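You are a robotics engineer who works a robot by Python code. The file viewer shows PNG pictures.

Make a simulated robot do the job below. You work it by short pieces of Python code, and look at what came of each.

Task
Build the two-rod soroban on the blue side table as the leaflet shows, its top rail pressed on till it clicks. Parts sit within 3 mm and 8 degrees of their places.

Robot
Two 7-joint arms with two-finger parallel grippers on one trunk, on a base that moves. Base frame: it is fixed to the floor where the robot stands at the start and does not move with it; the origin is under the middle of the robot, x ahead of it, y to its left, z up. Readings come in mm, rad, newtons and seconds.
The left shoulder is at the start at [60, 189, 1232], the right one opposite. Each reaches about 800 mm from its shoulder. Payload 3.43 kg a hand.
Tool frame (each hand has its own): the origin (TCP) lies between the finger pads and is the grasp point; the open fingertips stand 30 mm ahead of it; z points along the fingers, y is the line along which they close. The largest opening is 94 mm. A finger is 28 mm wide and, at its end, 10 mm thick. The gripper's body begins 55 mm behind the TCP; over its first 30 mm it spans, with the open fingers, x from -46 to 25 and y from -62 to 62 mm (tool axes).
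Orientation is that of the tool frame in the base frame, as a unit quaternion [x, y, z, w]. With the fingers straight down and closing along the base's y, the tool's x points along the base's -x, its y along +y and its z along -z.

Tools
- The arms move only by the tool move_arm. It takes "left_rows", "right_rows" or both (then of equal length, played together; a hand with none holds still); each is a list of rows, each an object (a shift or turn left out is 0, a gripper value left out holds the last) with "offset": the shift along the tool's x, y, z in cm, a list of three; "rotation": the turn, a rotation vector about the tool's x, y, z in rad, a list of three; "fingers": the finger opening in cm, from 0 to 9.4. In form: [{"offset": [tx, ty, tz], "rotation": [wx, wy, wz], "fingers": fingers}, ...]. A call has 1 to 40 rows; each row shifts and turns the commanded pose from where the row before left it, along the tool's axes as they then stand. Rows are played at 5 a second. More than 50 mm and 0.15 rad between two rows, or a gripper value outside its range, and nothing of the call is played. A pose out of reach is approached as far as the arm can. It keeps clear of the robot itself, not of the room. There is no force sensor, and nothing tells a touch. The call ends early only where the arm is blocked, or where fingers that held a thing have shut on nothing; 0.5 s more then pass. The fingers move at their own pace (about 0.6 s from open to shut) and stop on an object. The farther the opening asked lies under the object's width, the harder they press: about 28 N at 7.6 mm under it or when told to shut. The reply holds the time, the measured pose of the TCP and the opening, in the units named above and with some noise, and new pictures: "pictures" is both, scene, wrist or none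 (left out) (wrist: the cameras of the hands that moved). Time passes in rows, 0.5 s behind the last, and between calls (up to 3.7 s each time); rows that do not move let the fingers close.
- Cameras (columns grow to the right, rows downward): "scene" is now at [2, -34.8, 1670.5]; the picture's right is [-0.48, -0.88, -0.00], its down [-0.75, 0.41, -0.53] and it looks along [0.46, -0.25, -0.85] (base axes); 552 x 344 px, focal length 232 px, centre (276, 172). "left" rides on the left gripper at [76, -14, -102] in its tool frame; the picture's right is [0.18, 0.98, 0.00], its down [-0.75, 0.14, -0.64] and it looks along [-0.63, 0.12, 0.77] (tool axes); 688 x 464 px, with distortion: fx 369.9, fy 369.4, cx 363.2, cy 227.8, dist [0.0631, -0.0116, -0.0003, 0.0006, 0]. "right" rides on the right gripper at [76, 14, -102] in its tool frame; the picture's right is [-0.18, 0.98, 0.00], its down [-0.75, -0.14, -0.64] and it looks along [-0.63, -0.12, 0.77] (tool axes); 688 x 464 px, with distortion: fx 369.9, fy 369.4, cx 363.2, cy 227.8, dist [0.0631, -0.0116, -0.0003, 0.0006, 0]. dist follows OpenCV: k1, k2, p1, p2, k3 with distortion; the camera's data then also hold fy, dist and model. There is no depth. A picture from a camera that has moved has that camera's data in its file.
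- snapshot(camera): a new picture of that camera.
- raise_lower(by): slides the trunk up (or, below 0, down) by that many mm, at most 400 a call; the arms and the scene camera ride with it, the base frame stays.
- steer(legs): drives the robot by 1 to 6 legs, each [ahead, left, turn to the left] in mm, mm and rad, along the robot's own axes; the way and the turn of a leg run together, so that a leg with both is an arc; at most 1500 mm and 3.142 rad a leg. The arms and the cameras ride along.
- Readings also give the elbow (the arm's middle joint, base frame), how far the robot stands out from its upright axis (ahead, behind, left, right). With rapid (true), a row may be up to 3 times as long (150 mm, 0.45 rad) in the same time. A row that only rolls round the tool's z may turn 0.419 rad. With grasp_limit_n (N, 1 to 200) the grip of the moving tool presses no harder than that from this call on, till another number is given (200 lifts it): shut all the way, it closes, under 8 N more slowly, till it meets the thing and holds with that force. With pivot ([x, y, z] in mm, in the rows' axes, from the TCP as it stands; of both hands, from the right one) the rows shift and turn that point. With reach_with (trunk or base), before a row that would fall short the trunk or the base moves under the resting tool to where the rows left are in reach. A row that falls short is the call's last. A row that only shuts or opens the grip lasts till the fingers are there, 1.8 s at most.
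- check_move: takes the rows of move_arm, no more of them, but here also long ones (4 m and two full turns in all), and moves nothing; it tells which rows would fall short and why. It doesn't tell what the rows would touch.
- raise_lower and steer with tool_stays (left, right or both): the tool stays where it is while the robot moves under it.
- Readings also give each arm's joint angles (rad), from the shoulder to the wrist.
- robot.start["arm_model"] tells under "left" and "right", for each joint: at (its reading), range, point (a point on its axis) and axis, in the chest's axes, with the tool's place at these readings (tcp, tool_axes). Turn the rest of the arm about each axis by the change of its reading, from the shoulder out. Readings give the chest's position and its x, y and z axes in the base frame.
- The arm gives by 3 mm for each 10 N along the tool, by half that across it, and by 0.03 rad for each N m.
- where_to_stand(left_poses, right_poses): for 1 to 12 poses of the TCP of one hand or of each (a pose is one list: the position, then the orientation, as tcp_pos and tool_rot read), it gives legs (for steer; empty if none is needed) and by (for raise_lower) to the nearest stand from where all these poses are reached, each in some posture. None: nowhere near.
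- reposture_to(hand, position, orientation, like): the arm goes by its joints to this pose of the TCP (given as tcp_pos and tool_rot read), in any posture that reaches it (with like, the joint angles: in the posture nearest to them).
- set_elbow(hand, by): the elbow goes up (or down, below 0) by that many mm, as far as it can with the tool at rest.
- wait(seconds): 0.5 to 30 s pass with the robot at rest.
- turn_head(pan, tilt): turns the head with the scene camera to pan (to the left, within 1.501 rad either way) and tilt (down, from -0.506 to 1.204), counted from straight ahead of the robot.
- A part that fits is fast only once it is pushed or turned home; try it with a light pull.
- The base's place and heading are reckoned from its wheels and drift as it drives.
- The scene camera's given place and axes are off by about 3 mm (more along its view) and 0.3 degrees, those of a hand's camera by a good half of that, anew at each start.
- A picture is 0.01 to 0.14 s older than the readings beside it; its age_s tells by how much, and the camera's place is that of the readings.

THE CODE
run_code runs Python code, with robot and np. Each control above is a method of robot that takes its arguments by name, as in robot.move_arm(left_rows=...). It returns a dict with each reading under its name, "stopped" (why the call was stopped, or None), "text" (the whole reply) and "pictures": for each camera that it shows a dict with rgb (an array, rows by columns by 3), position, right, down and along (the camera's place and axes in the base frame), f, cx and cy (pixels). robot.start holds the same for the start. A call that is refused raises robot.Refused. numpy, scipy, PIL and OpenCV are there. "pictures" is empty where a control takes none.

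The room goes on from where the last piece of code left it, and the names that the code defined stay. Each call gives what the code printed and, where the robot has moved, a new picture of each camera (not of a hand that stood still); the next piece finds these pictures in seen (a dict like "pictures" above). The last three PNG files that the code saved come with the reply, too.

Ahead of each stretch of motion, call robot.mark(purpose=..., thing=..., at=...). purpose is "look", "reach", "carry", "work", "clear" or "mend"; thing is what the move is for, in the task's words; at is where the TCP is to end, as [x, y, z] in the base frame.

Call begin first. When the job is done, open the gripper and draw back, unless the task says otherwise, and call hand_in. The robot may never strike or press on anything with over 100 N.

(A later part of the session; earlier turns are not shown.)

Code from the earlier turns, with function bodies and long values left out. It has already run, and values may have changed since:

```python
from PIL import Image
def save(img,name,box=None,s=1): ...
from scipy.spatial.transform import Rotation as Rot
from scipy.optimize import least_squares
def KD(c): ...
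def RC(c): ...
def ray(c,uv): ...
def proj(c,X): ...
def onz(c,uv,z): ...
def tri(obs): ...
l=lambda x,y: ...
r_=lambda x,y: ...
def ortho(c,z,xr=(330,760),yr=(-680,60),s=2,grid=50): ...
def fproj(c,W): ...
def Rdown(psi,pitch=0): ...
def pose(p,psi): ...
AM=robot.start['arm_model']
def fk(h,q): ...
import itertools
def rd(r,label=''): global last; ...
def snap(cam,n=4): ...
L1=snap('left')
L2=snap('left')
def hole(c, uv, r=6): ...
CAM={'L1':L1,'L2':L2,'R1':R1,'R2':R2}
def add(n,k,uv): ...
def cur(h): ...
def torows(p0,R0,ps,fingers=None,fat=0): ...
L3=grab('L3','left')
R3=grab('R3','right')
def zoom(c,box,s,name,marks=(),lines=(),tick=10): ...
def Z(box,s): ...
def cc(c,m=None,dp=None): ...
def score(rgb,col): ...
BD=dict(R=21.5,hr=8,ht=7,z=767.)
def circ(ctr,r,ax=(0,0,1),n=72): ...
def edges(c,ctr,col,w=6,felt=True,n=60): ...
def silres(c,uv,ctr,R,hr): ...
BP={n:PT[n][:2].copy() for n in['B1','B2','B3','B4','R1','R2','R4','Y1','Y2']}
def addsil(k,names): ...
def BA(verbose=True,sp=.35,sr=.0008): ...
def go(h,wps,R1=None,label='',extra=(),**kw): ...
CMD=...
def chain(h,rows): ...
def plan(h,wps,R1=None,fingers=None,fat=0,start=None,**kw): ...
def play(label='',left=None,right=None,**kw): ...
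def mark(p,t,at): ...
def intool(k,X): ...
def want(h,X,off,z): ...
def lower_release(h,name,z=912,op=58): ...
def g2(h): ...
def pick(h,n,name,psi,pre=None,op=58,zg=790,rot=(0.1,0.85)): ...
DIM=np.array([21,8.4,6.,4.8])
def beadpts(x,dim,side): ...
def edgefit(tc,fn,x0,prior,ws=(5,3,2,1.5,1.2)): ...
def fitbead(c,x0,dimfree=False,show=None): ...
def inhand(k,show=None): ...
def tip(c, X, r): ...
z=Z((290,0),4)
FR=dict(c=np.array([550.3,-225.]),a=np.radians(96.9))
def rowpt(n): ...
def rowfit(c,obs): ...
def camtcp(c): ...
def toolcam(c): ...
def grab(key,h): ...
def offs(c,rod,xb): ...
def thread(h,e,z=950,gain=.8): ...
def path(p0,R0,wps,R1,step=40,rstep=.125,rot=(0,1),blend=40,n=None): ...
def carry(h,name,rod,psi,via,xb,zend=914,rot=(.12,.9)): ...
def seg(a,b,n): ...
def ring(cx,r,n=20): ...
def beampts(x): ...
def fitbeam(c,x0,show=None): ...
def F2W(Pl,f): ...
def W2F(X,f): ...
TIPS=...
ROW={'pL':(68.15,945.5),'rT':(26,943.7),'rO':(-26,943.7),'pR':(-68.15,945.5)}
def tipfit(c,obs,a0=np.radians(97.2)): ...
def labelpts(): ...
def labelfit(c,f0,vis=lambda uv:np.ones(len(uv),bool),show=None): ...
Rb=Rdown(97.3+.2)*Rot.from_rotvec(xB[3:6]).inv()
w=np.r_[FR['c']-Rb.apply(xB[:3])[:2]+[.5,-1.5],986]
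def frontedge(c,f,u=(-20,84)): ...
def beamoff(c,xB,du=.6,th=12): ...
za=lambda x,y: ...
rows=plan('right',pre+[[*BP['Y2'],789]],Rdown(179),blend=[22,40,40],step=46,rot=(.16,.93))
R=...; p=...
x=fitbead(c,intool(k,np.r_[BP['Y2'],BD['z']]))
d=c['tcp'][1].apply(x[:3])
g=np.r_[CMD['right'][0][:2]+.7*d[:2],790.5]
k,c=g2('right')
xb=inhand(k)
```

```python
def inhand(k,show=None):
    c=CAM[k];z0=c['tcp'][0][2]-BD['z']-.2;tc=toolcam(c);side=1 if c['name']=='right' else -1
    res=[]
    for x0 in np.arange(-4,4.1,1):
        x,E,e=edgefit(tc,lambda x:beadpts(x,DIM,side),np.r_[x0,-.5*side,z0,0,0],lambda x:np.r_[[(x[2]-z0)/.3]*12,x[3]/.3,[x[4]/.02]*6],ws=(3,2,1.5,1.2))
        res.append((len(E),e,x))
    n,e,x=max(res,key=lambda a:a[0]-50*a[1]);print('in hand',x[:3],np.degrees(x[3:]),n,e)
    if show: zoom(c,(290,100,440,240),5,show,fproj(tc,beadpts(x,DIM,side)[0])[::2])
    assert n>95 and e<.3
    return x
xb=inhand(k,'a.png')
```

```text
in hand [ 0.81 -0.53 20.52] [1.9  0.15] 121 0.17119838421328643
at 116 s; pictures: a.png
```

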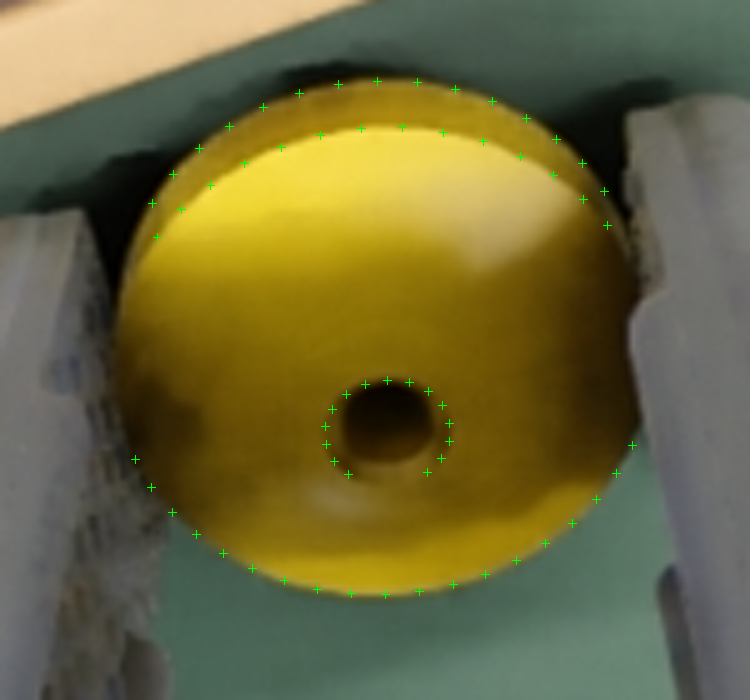

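```python
def play(label='',left=None,right=None,**kw):
    a={h+'_rows':w for h,w in(('left',left),('right',right)) if w}
    r=robot.move_arm(**a,**kw);rd(r,label)
    for h,w in(('left',left),('right',right)):
        if w:
            CMD[h]=chain(h,w);print('  ',h,'rows',len(w),'cmd',CMD[h][0],'err',cur(h)[0]-CMD[h][0],(cur(h)[1]*CMD[h][1].inv()).as_rotvec()*1e3)
    if r['stopped'] or 'out of reach' in r['text'] or 'block' in r['text']: print(r['text']);raise RuntimeError('stopped')
    return r
FR['c']=np.array([549.6,-224.5])
R=Rdown(97)*Rot.from_rotvec([xb[3],xb[4],0]).inv();p=CMD['right'][0];w=np.r_[(rowpt('rO')+[0,-.5,0]-R.apply(xb[:3]))[:2],984]
rows=plan('right',[[p[0],p[1],880],[624,-253,1003],[w[0],w[1],1003],w],R,blend=[45,28,15],step=46,rot=(.06,.97))
print(robot.check_move(right_rows=rows)['text'])
mark('carry','first yellow bead',[w[0],w[1],935]);play('carry',right=rows);k,c=g2('right');fitbead(c,xb)
zoom(c,(290,0,440,270),4,'b.png',[fproj(cc(c),rowpt(n)) for n in ROW])
```

```text
every row is in reach
carry stopped: None t 119.3
  left [402.8, -33.3, 831.9] ypr [-83.19   0.     0.  ] open 53.7
  right [553.3, -250.2, 982.2] ypr [96.97  0.06  1.63] open 41.0
  base [79.9, -253.7, 0.095] chest [81.2, -253.5, 1160.5]
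   right rows 16 cmd [ 552.96 -250.02  984.  ] err [ 0.34 -0.18 -1.8 ] [-3.05 -5.1  -0.46]
bead in tool [ 0.66 -0.54 20.66] tilt deg [1.82 0.45] 122 0.19
at 119 s; pictures: scene, right, b.png
```

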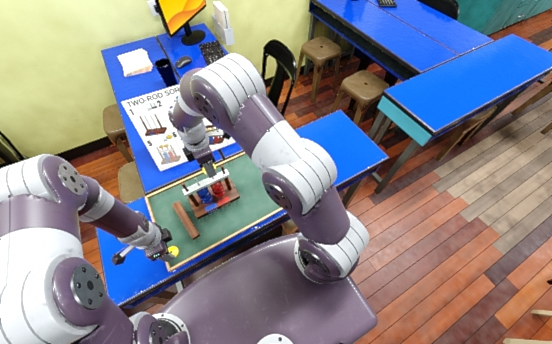

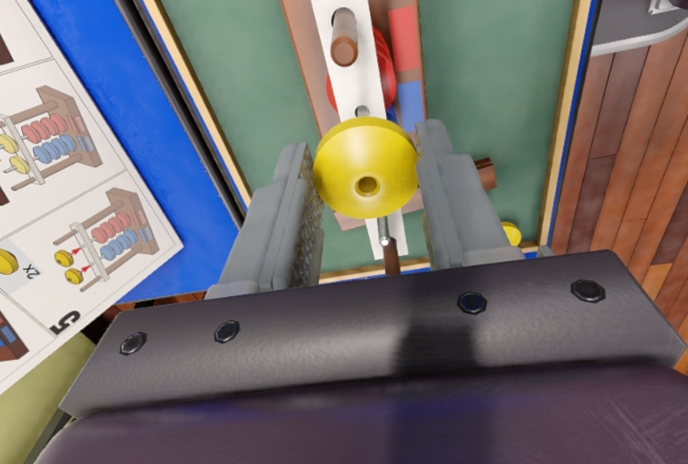

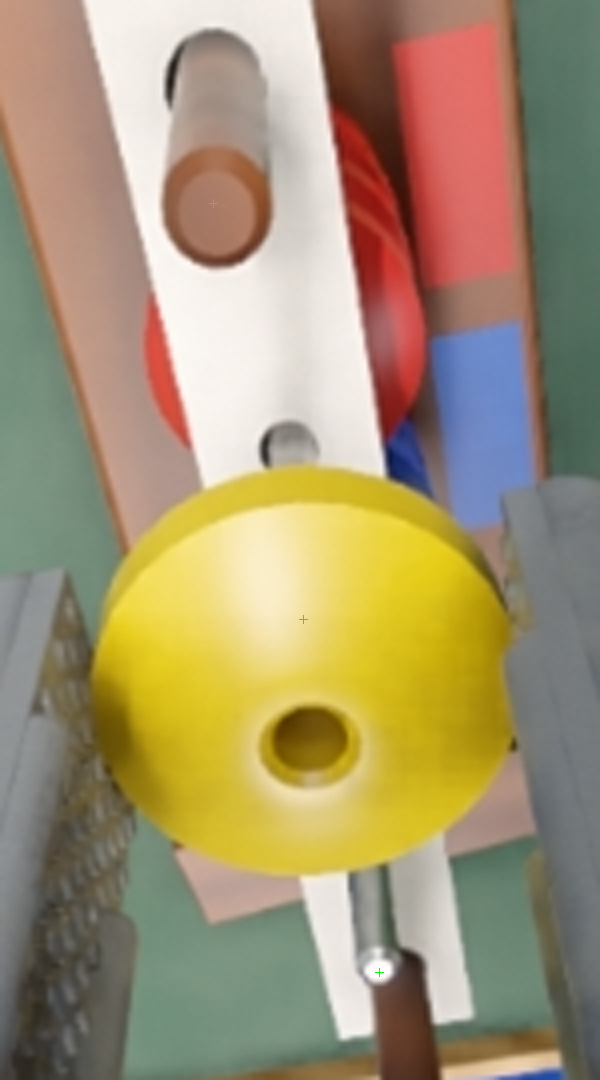

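```python
TIPS[k]=dict(pR=z(217,212),rT=z(379,970));rowfit(c,TIPS[k]);e=offs(c,'rO',xb)
assert np.linalg.norm(e)<3
k,c=thread('right',e,z=952)
```

```text
frame [ 549.48 -224.29] 97.24 res [ 0.07 -0.57 -0.07  0.57 -0.02]
offset [-0.43  0.58] track err [ 0.22  0.16 -1.72]
thread stopped: None t 120.8
  left [402.9, -33.2, 831.9] ypr [-83.19   0.     0.  ] open 53.7
  right [553.8, -249.1, 950.7] ypr [96.97  0.06  1.63] open 41.0
  base [79.9, -253.7, 0.095] chest [81.3, -253.4, 1160.5]
   right rows 6 cmd [ 552.61 -249.56  952.  ] err [ 1.19  0.46 -1.3 ] [-3.05 -5.1  -0.46]
bead in tool [ 0.59 -0.5  20.73] tilt deg [ 1.69 -0.17] 122 0.18
at 121 s; pictures: scene, right, t.png
```

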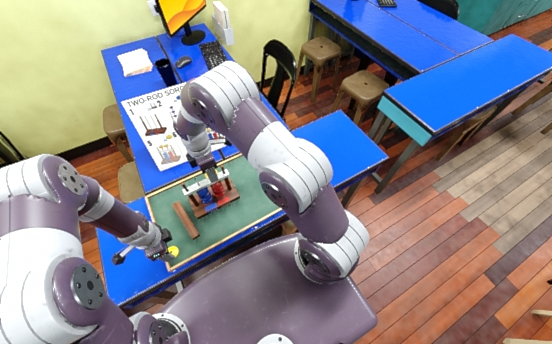

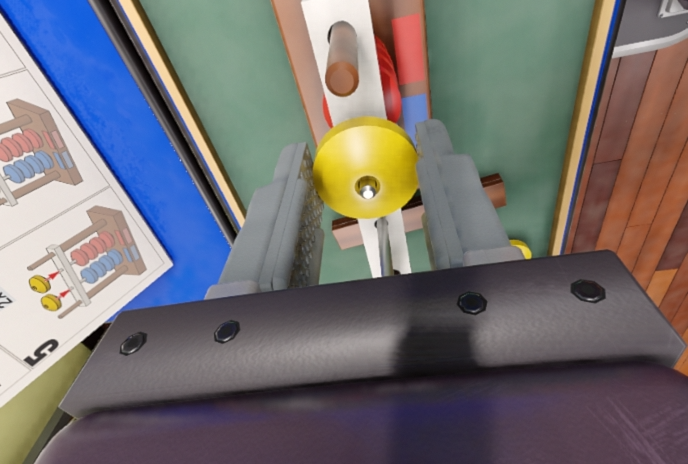

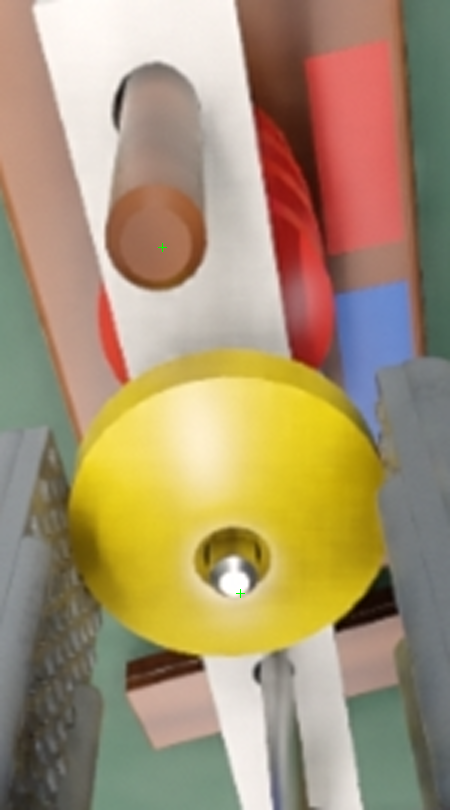

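```python
lower_release('right','first yellow bead',z=936,op=60)
k,c=g2('right');x=fitbead(c,xb);print('bead rim z',c['tcp'][0]+c['tcp'][1].apply(x[:3]))
def iktrack(h,rows):
    q=np.array(last[h+'_joint angles']);A=np.array(last['chest axes']);o=np.array(last['chest position']);rg=np.array(AM[h]['range']);p,R=CMD[h]
    for w_ in rows:
        p=p+R.apply(np.array(w_.get('offset',[0]*3))*10);R=R*Rot.from_rotvec(w_.get('rotation',[0]*3));q0=np.clip(q,rg[:,0]+1e-4,rg[:,1]-1e-4)
        def f(q):
            a,b,_=fk(h,q);return np.r_[a-A@(p-o),300*Rot.from_matrix(b.T@A@R.as_matrix()).as_rotvec(),(q-q0)*3]
        s=least_squares(f,q0,bounds=(rg[:,0],rg[:,1]));q=s.x;print(p.round(),q,np.abs(s.fun[:6]).max().round(1))
p=CMD['right'][0]
rr=plan('right',[[p[0],p[1],1000],[505,-350,1000],[462,-415,950]],Rdown(72,50),fingers=94,fat=3,blend=[22,40],step=42,rot=(.15,1))
iktrack('right',rr);print(robot.check_move(right_rows=rr)['text'])
kY,cY=g2('left');x=fitbead(cY,intool(kY,np.r_[404,-34.4,BD['z']]));dY=cY['tcp'][1].apply(x[:3]);print(dY,cY['tcp'][0]+dY)
save(ortho(cc(cY),768,(331,630),(-199,40),4,20),'c.png')
```

```text
lower stopped: None t 121.4
  left [404.4, -32.6, 831.6] ypr [-83.11   0.01  -0.16] open 53.7
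  right [552.5, -249.9, 935.1] ypr [96.97 -0.01  1.54] open 41.0
  base [79.9, -253.7, 0.095] chest [81.8, -253.0, 1160.5]
   right rows 1 cmd [ 552.61 -249.56  936.  ] err [-0.11 -0.34 -0.9 ] [-1.55 -6.43 -0.48]
open stopped: None t 122.0
  left [403.9, -33.1, 831.9] ypr [-83.03   0.     0.  ] open 53.7
  right [551.2, -251.5, 934.9] ypr [96.97 -0.01  1.54] open 59.9
  base [79.9, -253.7, 0.095] chest [82.2, -252.9, 1161.4]
   right rows 1 cmd [ 552.61 -249.56  936.  ] err [-1.41 -1.94 -1.1 ] [-1.55 -6.43 -0.48]
bead in tool [-0.48 -2.06 21.26] tilt deg [ 1.64 -0.03] 117 0.11
bead rim z [ 552.13 -250.58  913.44]
[ 553. -250.  946.] [-0.34  0.72  0.21  1.57  0.02  0.67 -1.28] 0.0
[ 553. -250.  967.] [-0.34  0.68  0.2   1.58  0.02  0.71 -1.28] 0.0
[ 551. -253.  992.] [-0.3   0.6   0.19  1.64  0.12  0.71 -1.35] 0.0
[ 541. -274. 1000.] [-0.22  0.5   0.24  1.74  0.29  0.63 -1.53] 0.0
[ 530. -297. 1000.] [-0.12  0.42  0.31  1.82  0.51  0.57 -1.78] 0.0
[ 519. -320. 1000.] [-0.01  0.33  0.41  1.87  0.75  0.56 -2.05] 0.0
[ 507. -343.  996.] [ 0.11  0.27  0.52  1.89  0.95  0.6  -2.31] 0.0
[ 495. -364.  987.] [ 0.23  0.23  0.62  1.89  1.11  0.67 -2.53] 0.0
[ 483. -383.  975.] [ 0.35  0.24  0.72  1.88  1.22  0.75 -2.72] 0.0
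[ 474. -397.  964.] [ 0.45  0.27  0.78  1.86  1.27  0.82 -2.84] 0.0
[ 467. -407.  956.] [ 0.52  0.3   0.81  1.84  1.29  0.87 -2.91] 0.0
[ 463. -413.  952.] [ 0.55  0.32  0.83  1.83  1.29  0.9  -2.94] 0.0
[ 462. -415.  950.] [ 0.57  0.33  0.83  1.83  1.29  0.91 -2.95] 0.0
every row is in reach
bead in tool [-0.42 -0.38 60.17] tilt deg [0.05 0.23] 116 0.08
[ -0.28  -0.38 -60.17] [403.25 -33.5  771.92]
at 122 s; pictures: scene, right, c.png
```

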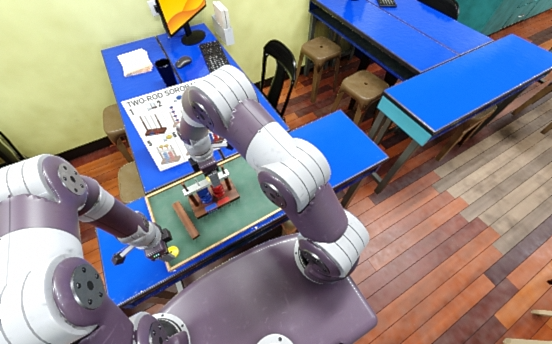

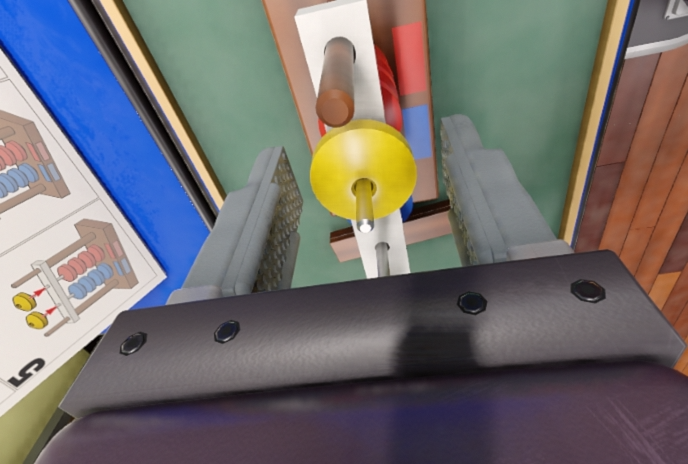

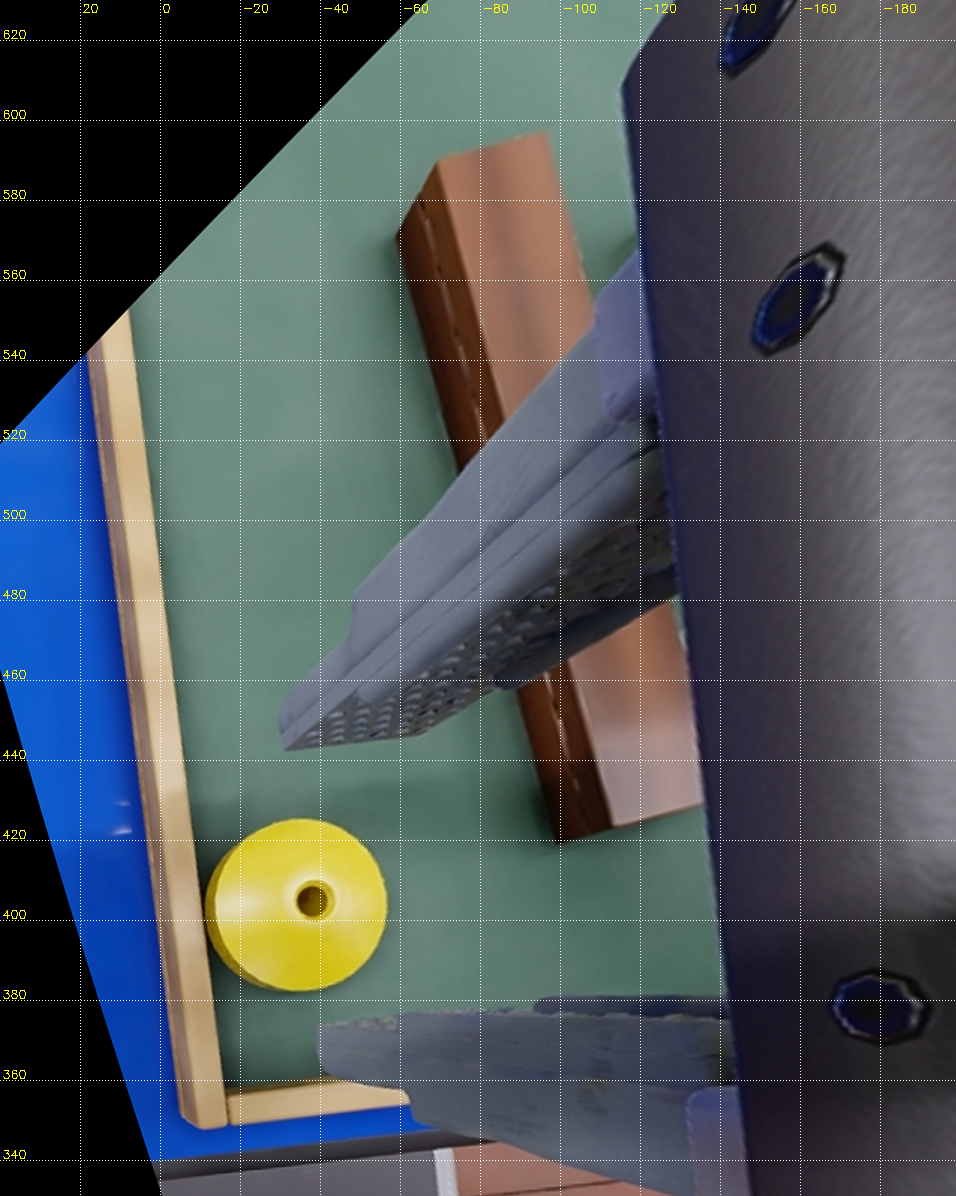

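```python
p=CMD['right'][0]
rr=plan('right',[[p[0],p[1],1000],[500,-340,1000],[448,-405,965]],Rdown(66,46),fingers=94,fat=3,blend=[22,40],step=42,rot=(.15,1))
iktrack('right',rr)
g=np.r_[CMD['left'][0][:2]+[-.3,-.8],790]
lr=plan('left',[g],n=len(rr))
print(g,robot.check_move(right_rows=rr,left_rows=lr)['text'])
```

```text
[ 553. -250.  946.] [-0.34  0.72  0.21  1.57  0.02  0.67 -1.28] 0.0
[ 553. -250.  966.] [-0.34  0.68  0.2   1.58  0.02  0.71 -1.28] 0.0
[ 551. -252.  991.] [-0.31  0.61  0.19  1.63  0.11  0.7  -1.33] 0.0
[ 540. -271. 1000.] [-0.23  0.5   0.24  1.74  0.26  0.62 -1.47] 0.0
[ 528. -292. 1000.] [-0.15  0.41  0.31  1.83  0.48  0.54 -1.69] 0.0
[ 515. -314. 1000.] [-0.05  0.31  0.42  1.89  0.72  0.51 -1.95] 0.0
[ 502. -335.  997.] [ 0.05  0.21  0.55  1.91  0.96  0.53 -2.22] 0.0
[ 488. -355.  991.] [ 0.17  0.13  0.69  1.92  1.15  0.58 -2.45] 0.0
[ 473. -373.  982.] [ 0.29  0.09  0.81  1.92  1.29  0.66 -2.65] 0.0
[ 462. -388.  974.] [ 0.39  0.08  0.89  1.92  1.36  0.73 -2.78] 0.0
[ 454. -397.  969.] [ 0.47  0.08  0.93  1.91  1.38  0.78 -2.85] 0.0
[ 450. -403.  966.] [ 0.51  0.09  0.95  1.91  1.39  0.81 -2.88] 0.0
[ 448. -405.  965.] [ 0.53  0.1   0.96  1.9   1.39  0.82 -2.9 ] 0.0
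[405.7 -35.8 790. ] every row is in reach
at 122 s; pictures: scene
```

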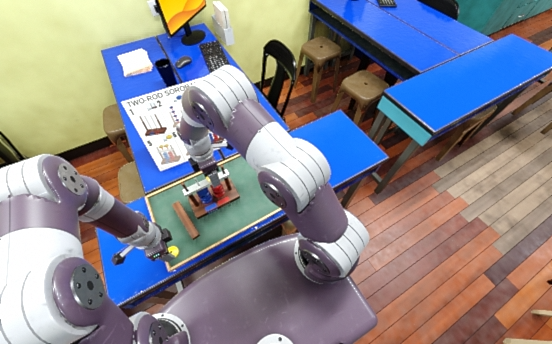

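```python
g=[405.3,-35.2,790];lr=plan('left',[g],n=len(rr))
mark('reach','second yellow bead',g);play('swap',left=lr,right=rr)
k,c=g2('left');x=fitbead(c,intool(k,np.r_[403.4,-33.7,BD['z']]));assert abs(x[0])<4.5 and abs(x[1])<4.5 and 16<x[2]<23
play('close',left=[{'fingers':3.5}]);assert 38<last['left_opening']<44
k,c=g2('left');xb=inhand(k);kY2=k
kS,cS=g2('right')
k,c=carry('left','second yellow bead',rowpt('rT')+[1,-1,0],-83,(450,-85),xb,zend=935)
save(cS['rgb'][::-1,::-1],'a.png',(100,170,560,464),3)
```

```text
swap stopped: None t 125.4
  left [405.6, -33.9, 792.8] ypr [-83.11   0.09  -0.08] open 53.7
  right [446.3, -404.9, 965.1] ypr [ 66.34 -45.74  -0.39] open 94.1
  base [79.9, -253.7, 0.095] chest [81.6, -253.7, 1159.9]
   left rows 13 cmd [405.3 -35.2 790. ] err [0.3 1.3 2.8] [ 1.33  1.5  -1.84]
   right rows 13 cmd [ 448. -405.  965.] err [-1.7  0.1  0.1] [-6.12 -2.45  1.01]
bead in tool [-0.18 -0.41 20.97] tilt deg [0.15 0.01] 119 0.11
close stopped: None t 126.5
  left [404.2, -34.6, 792.0] ypr [-83.19   0.01  -0.16] open 41.2
  right [446.3, -404.9, 965.2] ypr [ 66.34 -45.74  -0.39] open 94.1
  base [79.9, -253.7, 0.095] chest [81.5, -253.8, 1159.9]
   left rows 1 cmd [405.3 -35.2 790. ] err [-1.1  0.6  2. ] [-0.17  2.82 -3.33]
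in hand [ 0.7   0.27 20.93] [0.14 0.27] 119 0.12831501813026966
carry stopped: None t 129.8
  left [545.4, -197.5, 983.6] ypr [-83.19  -0.15  -0.17] open 41.2
  right [446.4, -405.4, 965.0] ypr [ 66.28 -45.79  -0.26] open 94.1
  base [79.9, -253.7, 0.095] chest [81.3, -255.3, 1159.3]
   left rows 12 cmd [ 546.96 -200.14  982.5 ] err [-1.56  2.64  1.1 ] [ 1.37  5.63 -3.34]
bead in tool [ 0.35  0.31 21.5 ] tilt deg [ 0.24 -0.04] 112 0.17
at 130 s; pictures: scene, right, left, b.png, a.png
```

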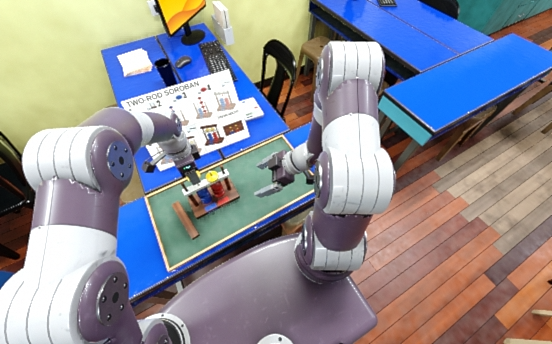

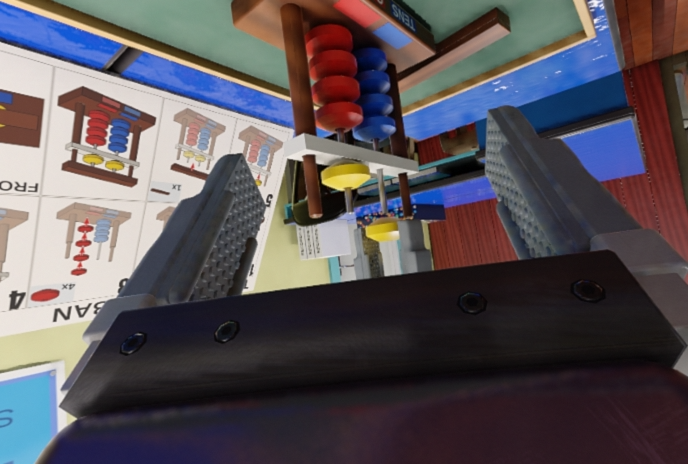

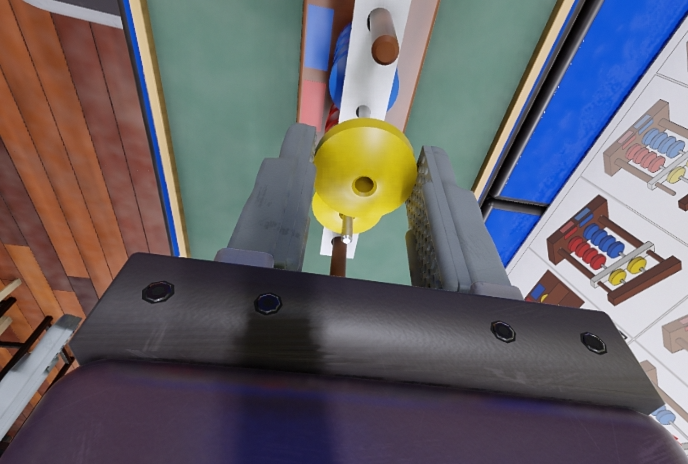

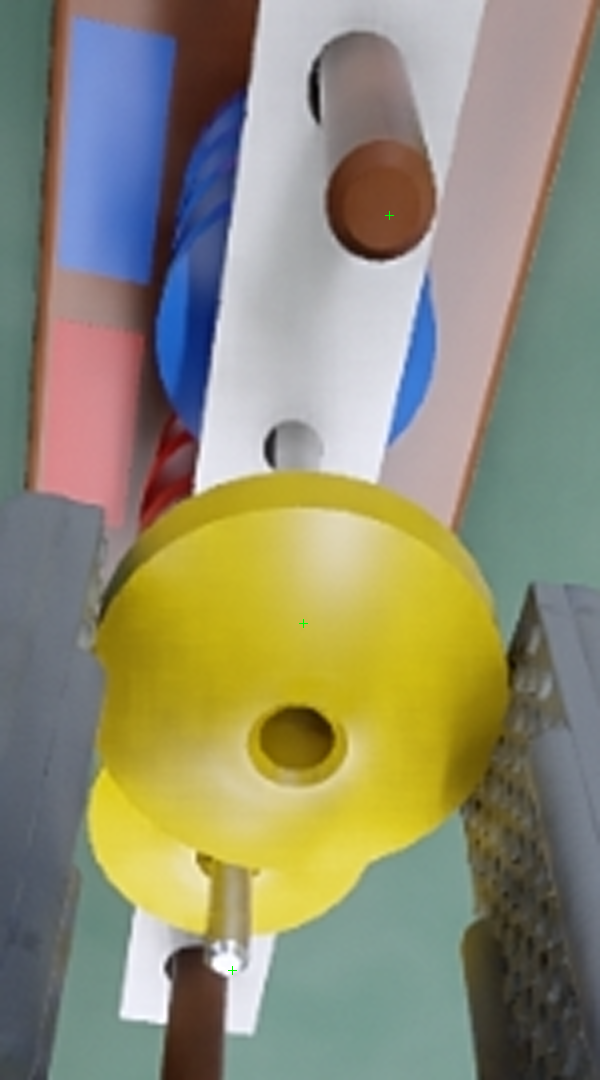

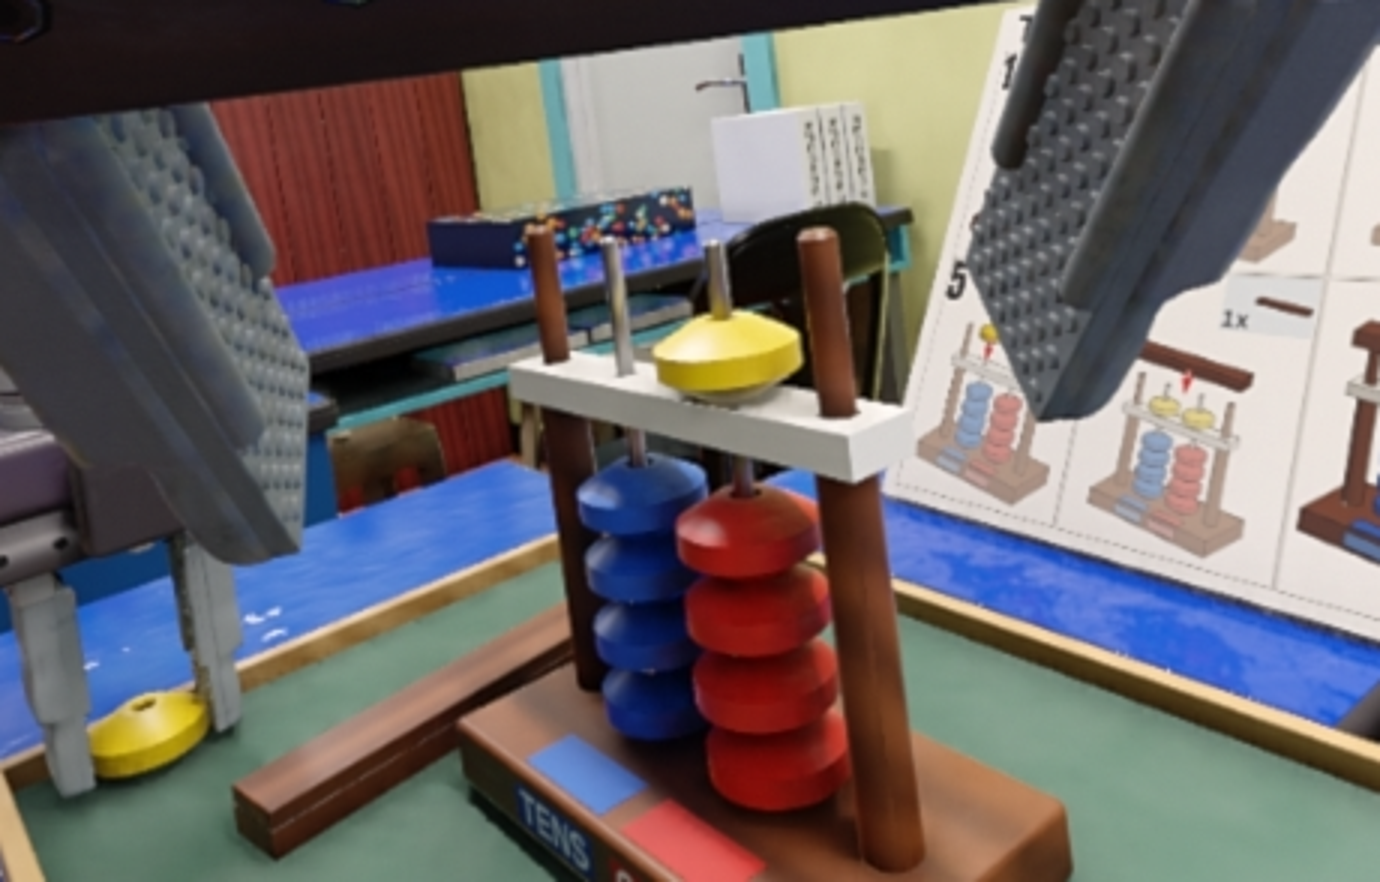

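```python
TIPS[k]=dict(pL=z(383,206),rO=z(227,962));rowfit(c,TIPS[k]);e=offs(c,'rT',xb);kY3=k
assert np.linalg.norm(e)<3
k,c=thread('left',e,z=952)
```

```text
frame [ 548.59 -223.43] 97.16 res [-0.04  0.33  0.04 -0.33 -0.02]
offset [0.08 0.13] track err [-1.84  1.65  0.83]
thread stopped: None t 131.3
  left [545.4, -197.8, 953.3] ypr [-83.03   0.07   0.25] open 41.2
  right [446.6, -404.9, 965.0] ypr [ 66.16 -45.82  -0.21] open 94.1
  base [79.9, -253.7, 0.095] chest [81.4, -254.2, 1159.1]
   left rows 6 cmd [ 547.03 -200.03  952.  ] err [-1.63  2.23  1.3 ] [ 6.04 -1.16 -0.5 ]
bead in tool [ 0.11  0.35 22.01] tilt deg [ 0.06 -0.6 ] 120 0.11
at 131 s; pictures: scene, left, t.png
```

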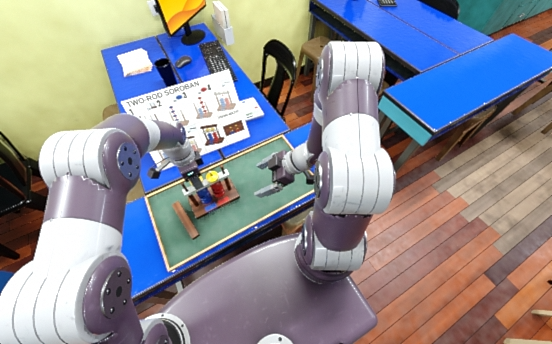

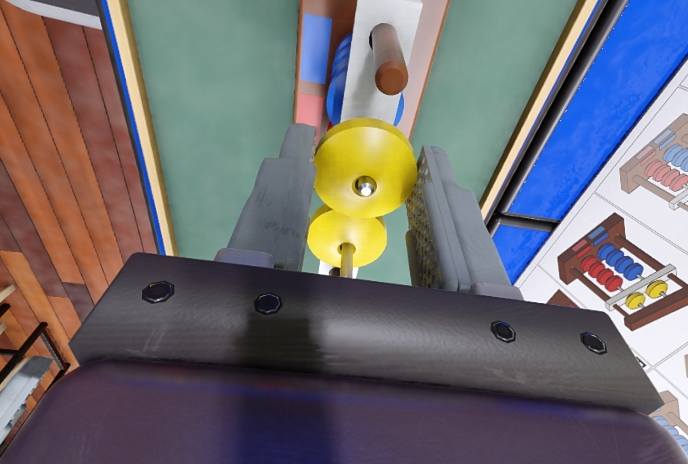

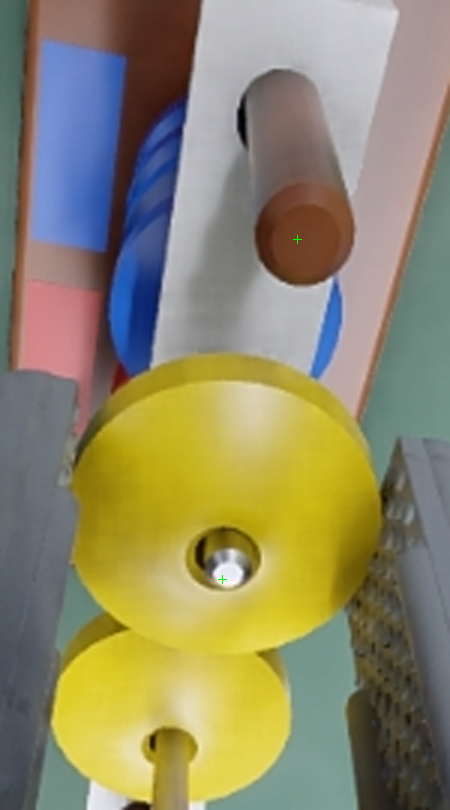

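```python
lower_release('left','second yellow bead',z=934.5,op=56)
k,c=g2('left');x=fitbead(c,xb);print('bead rim z',c['tcp'][0]+c['tcp'][1].apply(x[:3]));kRel=k
tc=toolcam(L1)
for uv in[(135,253),(625,319),(68,343),(663,403)]:
    d=ray(tc,uv);print(uv,[ (tc['position']+d*(zz-tc['position'][2])/d[2]).round() for zz in(-55,-70)])
def boxl(p,R,lo,hi):
    V=np.array(list(itertools.product(*zip(lo,hi))),float);return [p+R.apply(V[[i,j]]) for i in range(8) for j in range(i) if bin(i^j).count('1')==1]
p,R=R3['tcp'];d=cc(L3)
a_=zoom(L3,(0,80,130,330),5,None,lines=[fproj(d,l_) for l_ in boxl(p,R,(-46,-62,-85),(25,62,-55))])
b_=zoom(L3,(0,80,130,330),5,None,[fproj(d,p+R.apply([0,0,-zz])) for zz in range(-30,220,20)])
Image.fromarray(np.hstack([a_,b_])).save('a.png')
save(ortho(cc(L2),774,(401,630),(-199,-20),5,20),'c.png')
```

```text
lower stopped: None t 131.9
  left [545.4, -199.4, 938.3] ypr [-83.11  -0.08  -0.09] open 41.2
  right [446.7, -405.4, 964.9] ypr [ 66.16 -45.82  -0.21] open 94.1
  base [79.9, -253.7, 0.095] chest [81.5, -254.7, 1159.0]
   left rows 1 cmd [ 547.03 -200.03  934.5 ] err [-1.63  0.63  3.8 ] [ 2.87  4.31 -1.84]
open stopped: None t 132.5
  left [545.7, -201.3, 936.5] ypr [-83.11   0.09  -0.08] open 56.0
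  right [447.8, -406.0, 964.1] ypr [ 66.4  -45.92  -0.38] open 94.1
  base [79.9, -253.7, 0.095] chest [82.4, -254.9, 1159.6]
   left rows 1 cmd [ 547.03 -200.03  934.5 ] err [-1.33 -1.27  2.  ] [ 5.69  4.48 -1.84]
bead in tool [ 1.23  0.42 23.23] tilt deg [ 5.19 -9.34] 82 0.21
bead rim z [ 544.81 -199.77  913.74]
(135, 253) [array([ 24., -46., -55.]), array([ 40., -37., -70.])]
(625, 319) [array([ 22.,  53., -55.]), array([ 39.,  33., -70.])]
(68, 343) [array([ -9., -66., -55.]), array([ 17., -51., -70.])]
(663, 403) [array([ -9.,  85., -55.]), array([ 17.,  55., -70.])]
at 133 s; pictures: scene, left, a.png, c.png
```

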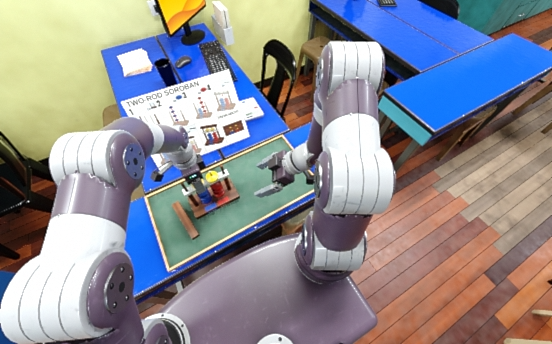

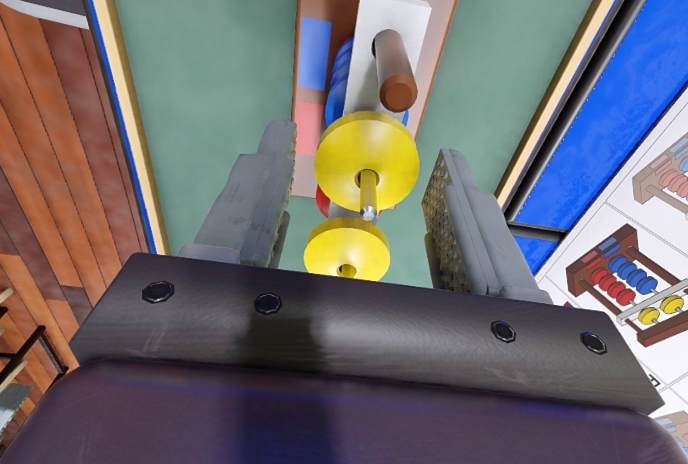

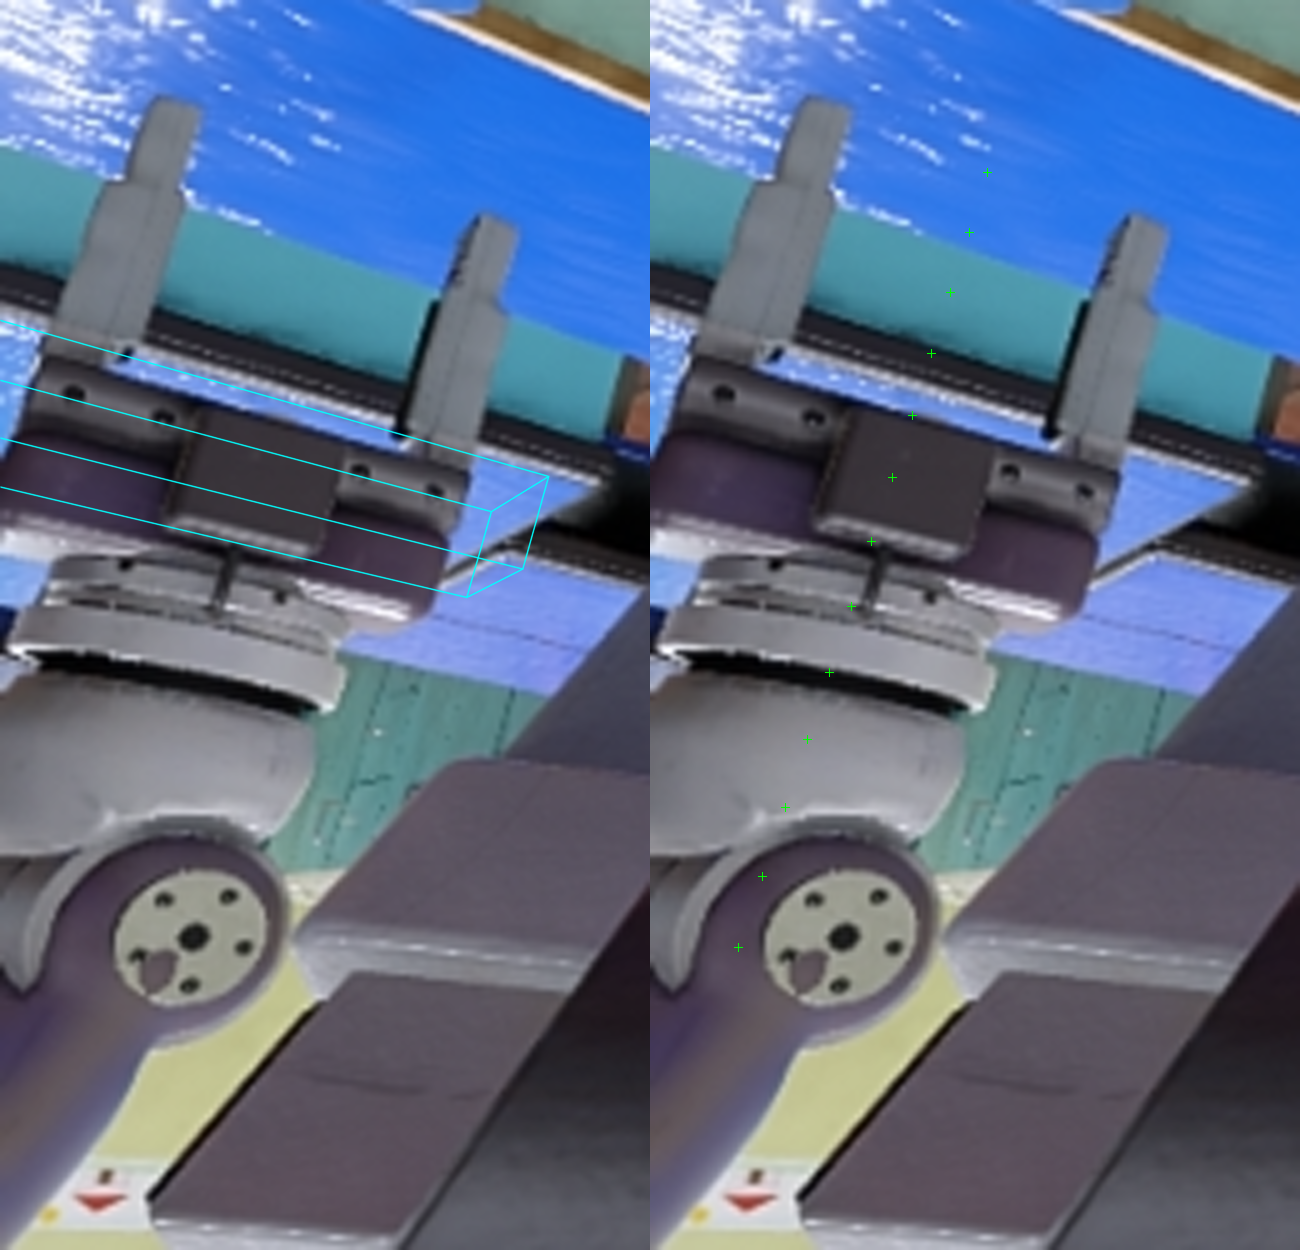

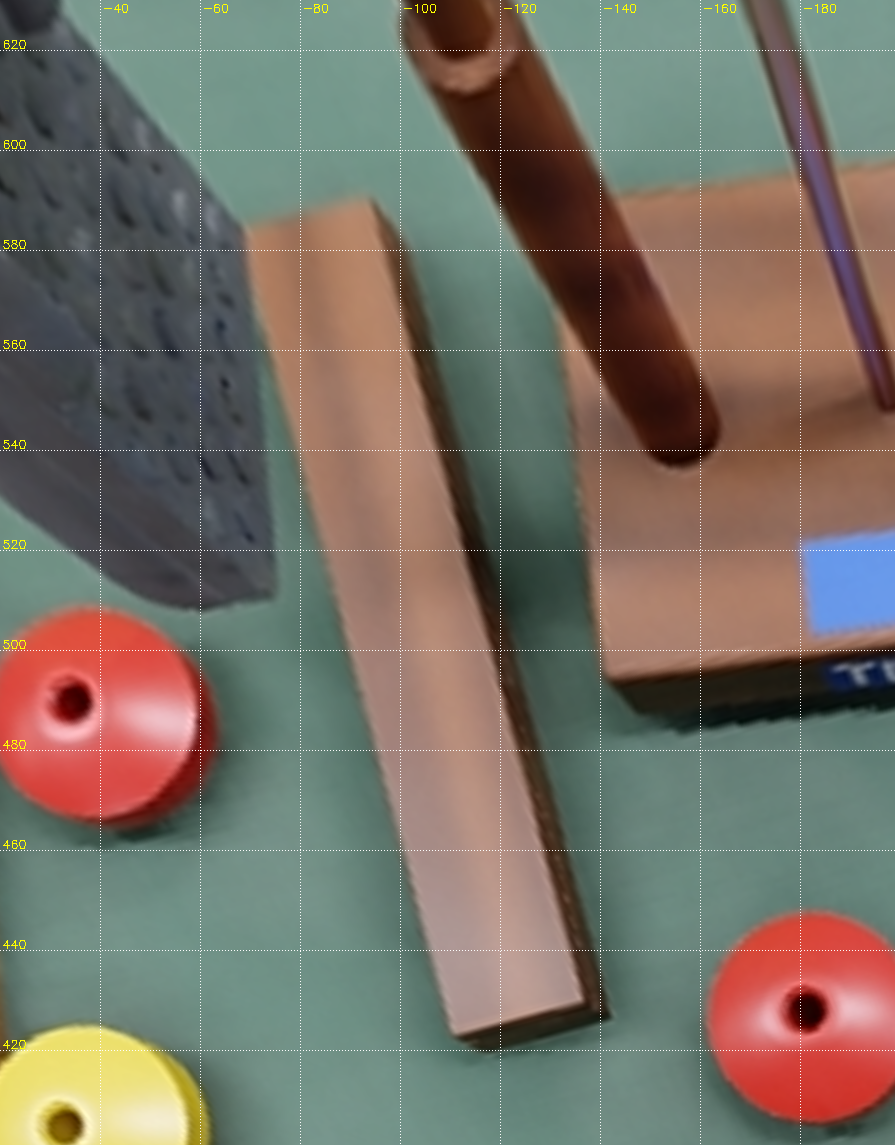

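```python
RAILC=np.array([507.4,-101.6]);psi=14.55;fw=np.array([np.cos(np.radians(psi)),np.sin(np.radians(psi))]);lf=np.array([-fw[1],fw[0]])
G=RAILC+17*lf;p=CMD['left'][0]
rows=plan('left',[[p[0],p[1],1000],[*(G+32*lf),1000],[*(G+12*lf),890],[*(G+1*lf),818]],Rdown(psi),fingers=72,fat=3,blend=[22,35,30],step=40,rstep=.135,rot=(.11,.68))
def clearance(h,rows,op,held=None):
    f=np.r_[FR['c'],FR['a']];O=[[u+r*np.cos(t),r*np.sin(t),zz] for u,r,z0,z1 in[(68,8,778,886),(68,4.6,899,947),(26,3,899,946),(-26,3,899,946),(-68,4.6,899,947)] for zz in np.linspace(z0,z1,12) for t in np.arange(0,6.2,.78)]
    O+=[[82,v,zz] for v in(-12,0,12) for zz in(886,893,899)]+[[90,v,zz] for v in np.linspace(-48,48,30) for zz in(765,778)]
    O=F2W(np.array(O,float),f);p,R=CMD[h]
    B=[((-14,op/2,10),(14,op/2+10,30)),((-14,-op/2-10,10),(14,-op/2,30)),((-14,op/2,-55),(14,op/2+15,10)),((-14,-op/2-15,-55),(14,-op/2,10)),((-26,-51,-97),(26,51,-55)),((-46,-19,-90),(0,19,-55)),((-42,-42,-220),(42,42,-97)),((25,-38,-135),(110,12,-85))]+([held] if held else [])
    for w_ in rows:
        p=p+R.apply(np.array(w_['offset'])*10);R=R*Rot.from_rotvec(w_['rotation']);Q=R.inv().apply(O-p)
        ds=[np.linalg.norm(np.maximum(np.maximum(np.array(lo)-Q,Q-hi),0),axis=1).min() for lo,hi in B]
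        print(p.round(),(R*Rot.from_quat([0,1,0,0]).inv()).as_euler('ZYX',degrees=True)[0].round(),round(min(ds),1),np.argmin(ds))
clearance('left',rows,72);print(robot.check_move(left_rows=rows)['text'])
```

```text
[ 547. -200.  941.] -83.0 31.6 1
[ 547. -200.  954.] -83.0 31.6 1
[ 547. -200.  971.] -83.0 31.6 1
[ 547. -199.  987.] -78.0 33.9 1
[ 543. -188.  999.] -71.0 35.9 0
[ 537. -173. 1000.] -63.0 31.5 0
[ 532. -157. 1000.] -56.0 33.3 0
[ 526. -142. 1000.] -48.0 38.8 0
[ 521. -126. 1000.] -41.0 36.5 1
[ 515. -110. 1000.] -33.0 37.6 1
[ 510.  -95. 1000.] -26.0 42.4 1
[504. -79. 999.] -18.0 48.0 1
[499. -65. 993.] -11.0 54.1 1
[497. -59. 978.] -3.0 55.1 1
[497. -61. 961.] 4.0 47.9 3
[498. -64. 945.] 11.0 41.1 1
[498. -67. 929.] 15.0 35.4 1
[499. -70. 912.] 15.0 27.7 3
[500. -72. 896.] 15.0 24.7 3
[500. -75. 880.] 15.0 21.9 3
[501. -77. 863.] 15.0 19.3 3
[502. -80. 847.] 15.0 16.8 3
[502. -82. 834.] 15.0 14.8 3
[503. -83. 825.] 15.0 13.5 4
[503. -84. 820.] 15.0 12.7 4
[503. -84. 818.] 15.0 12.0 1
every row is in reach
at 133 s; pictures: scene
```

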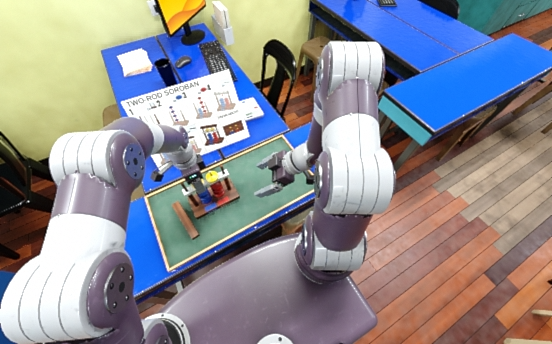

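```python
rows=plan('left',[[p[0],p[1],1000],[*(G+34*lf),1000],[*(G+15*lf),890],[*(G+1*lf),818]],Rdown(psi),fingers=72,fat=3,blend=[22,35,30],step=40,rstep=.145,rot=(.09,.76))
print(len(rows))
mark('reach','top rail',[*G,789]);play('reach',left=rows)
kR,cR=g2('left');kS2,cS2=g2('right')
save(ortho(cc(cR),772,(401,630),(-199,-20),5,20),'c.png');save(cS2['rgb'][::-1,::-1],'a.png',(100,170,460,464),3.5)
```

```text
21
reach stopped: None t 137.0
  left [500.7, -82.7, 820.4] ypr [14.36  0.34  0.04] open 72.1
  right [447.8, -405.5, 964.2] ypr [ 66.26 -45.7   -0.46] open 94.1
  base [79.9, -253.7, 0.095] chest [82.8, -255.0, 1159.9]
   left rows 21 cmd [502.88 -84.18 818.  ] err [-2.18  1.48  2.4 ] [-0.76  5.95 -3.25]
at 137 s; pictures: scene, left, c.png, a.png
```

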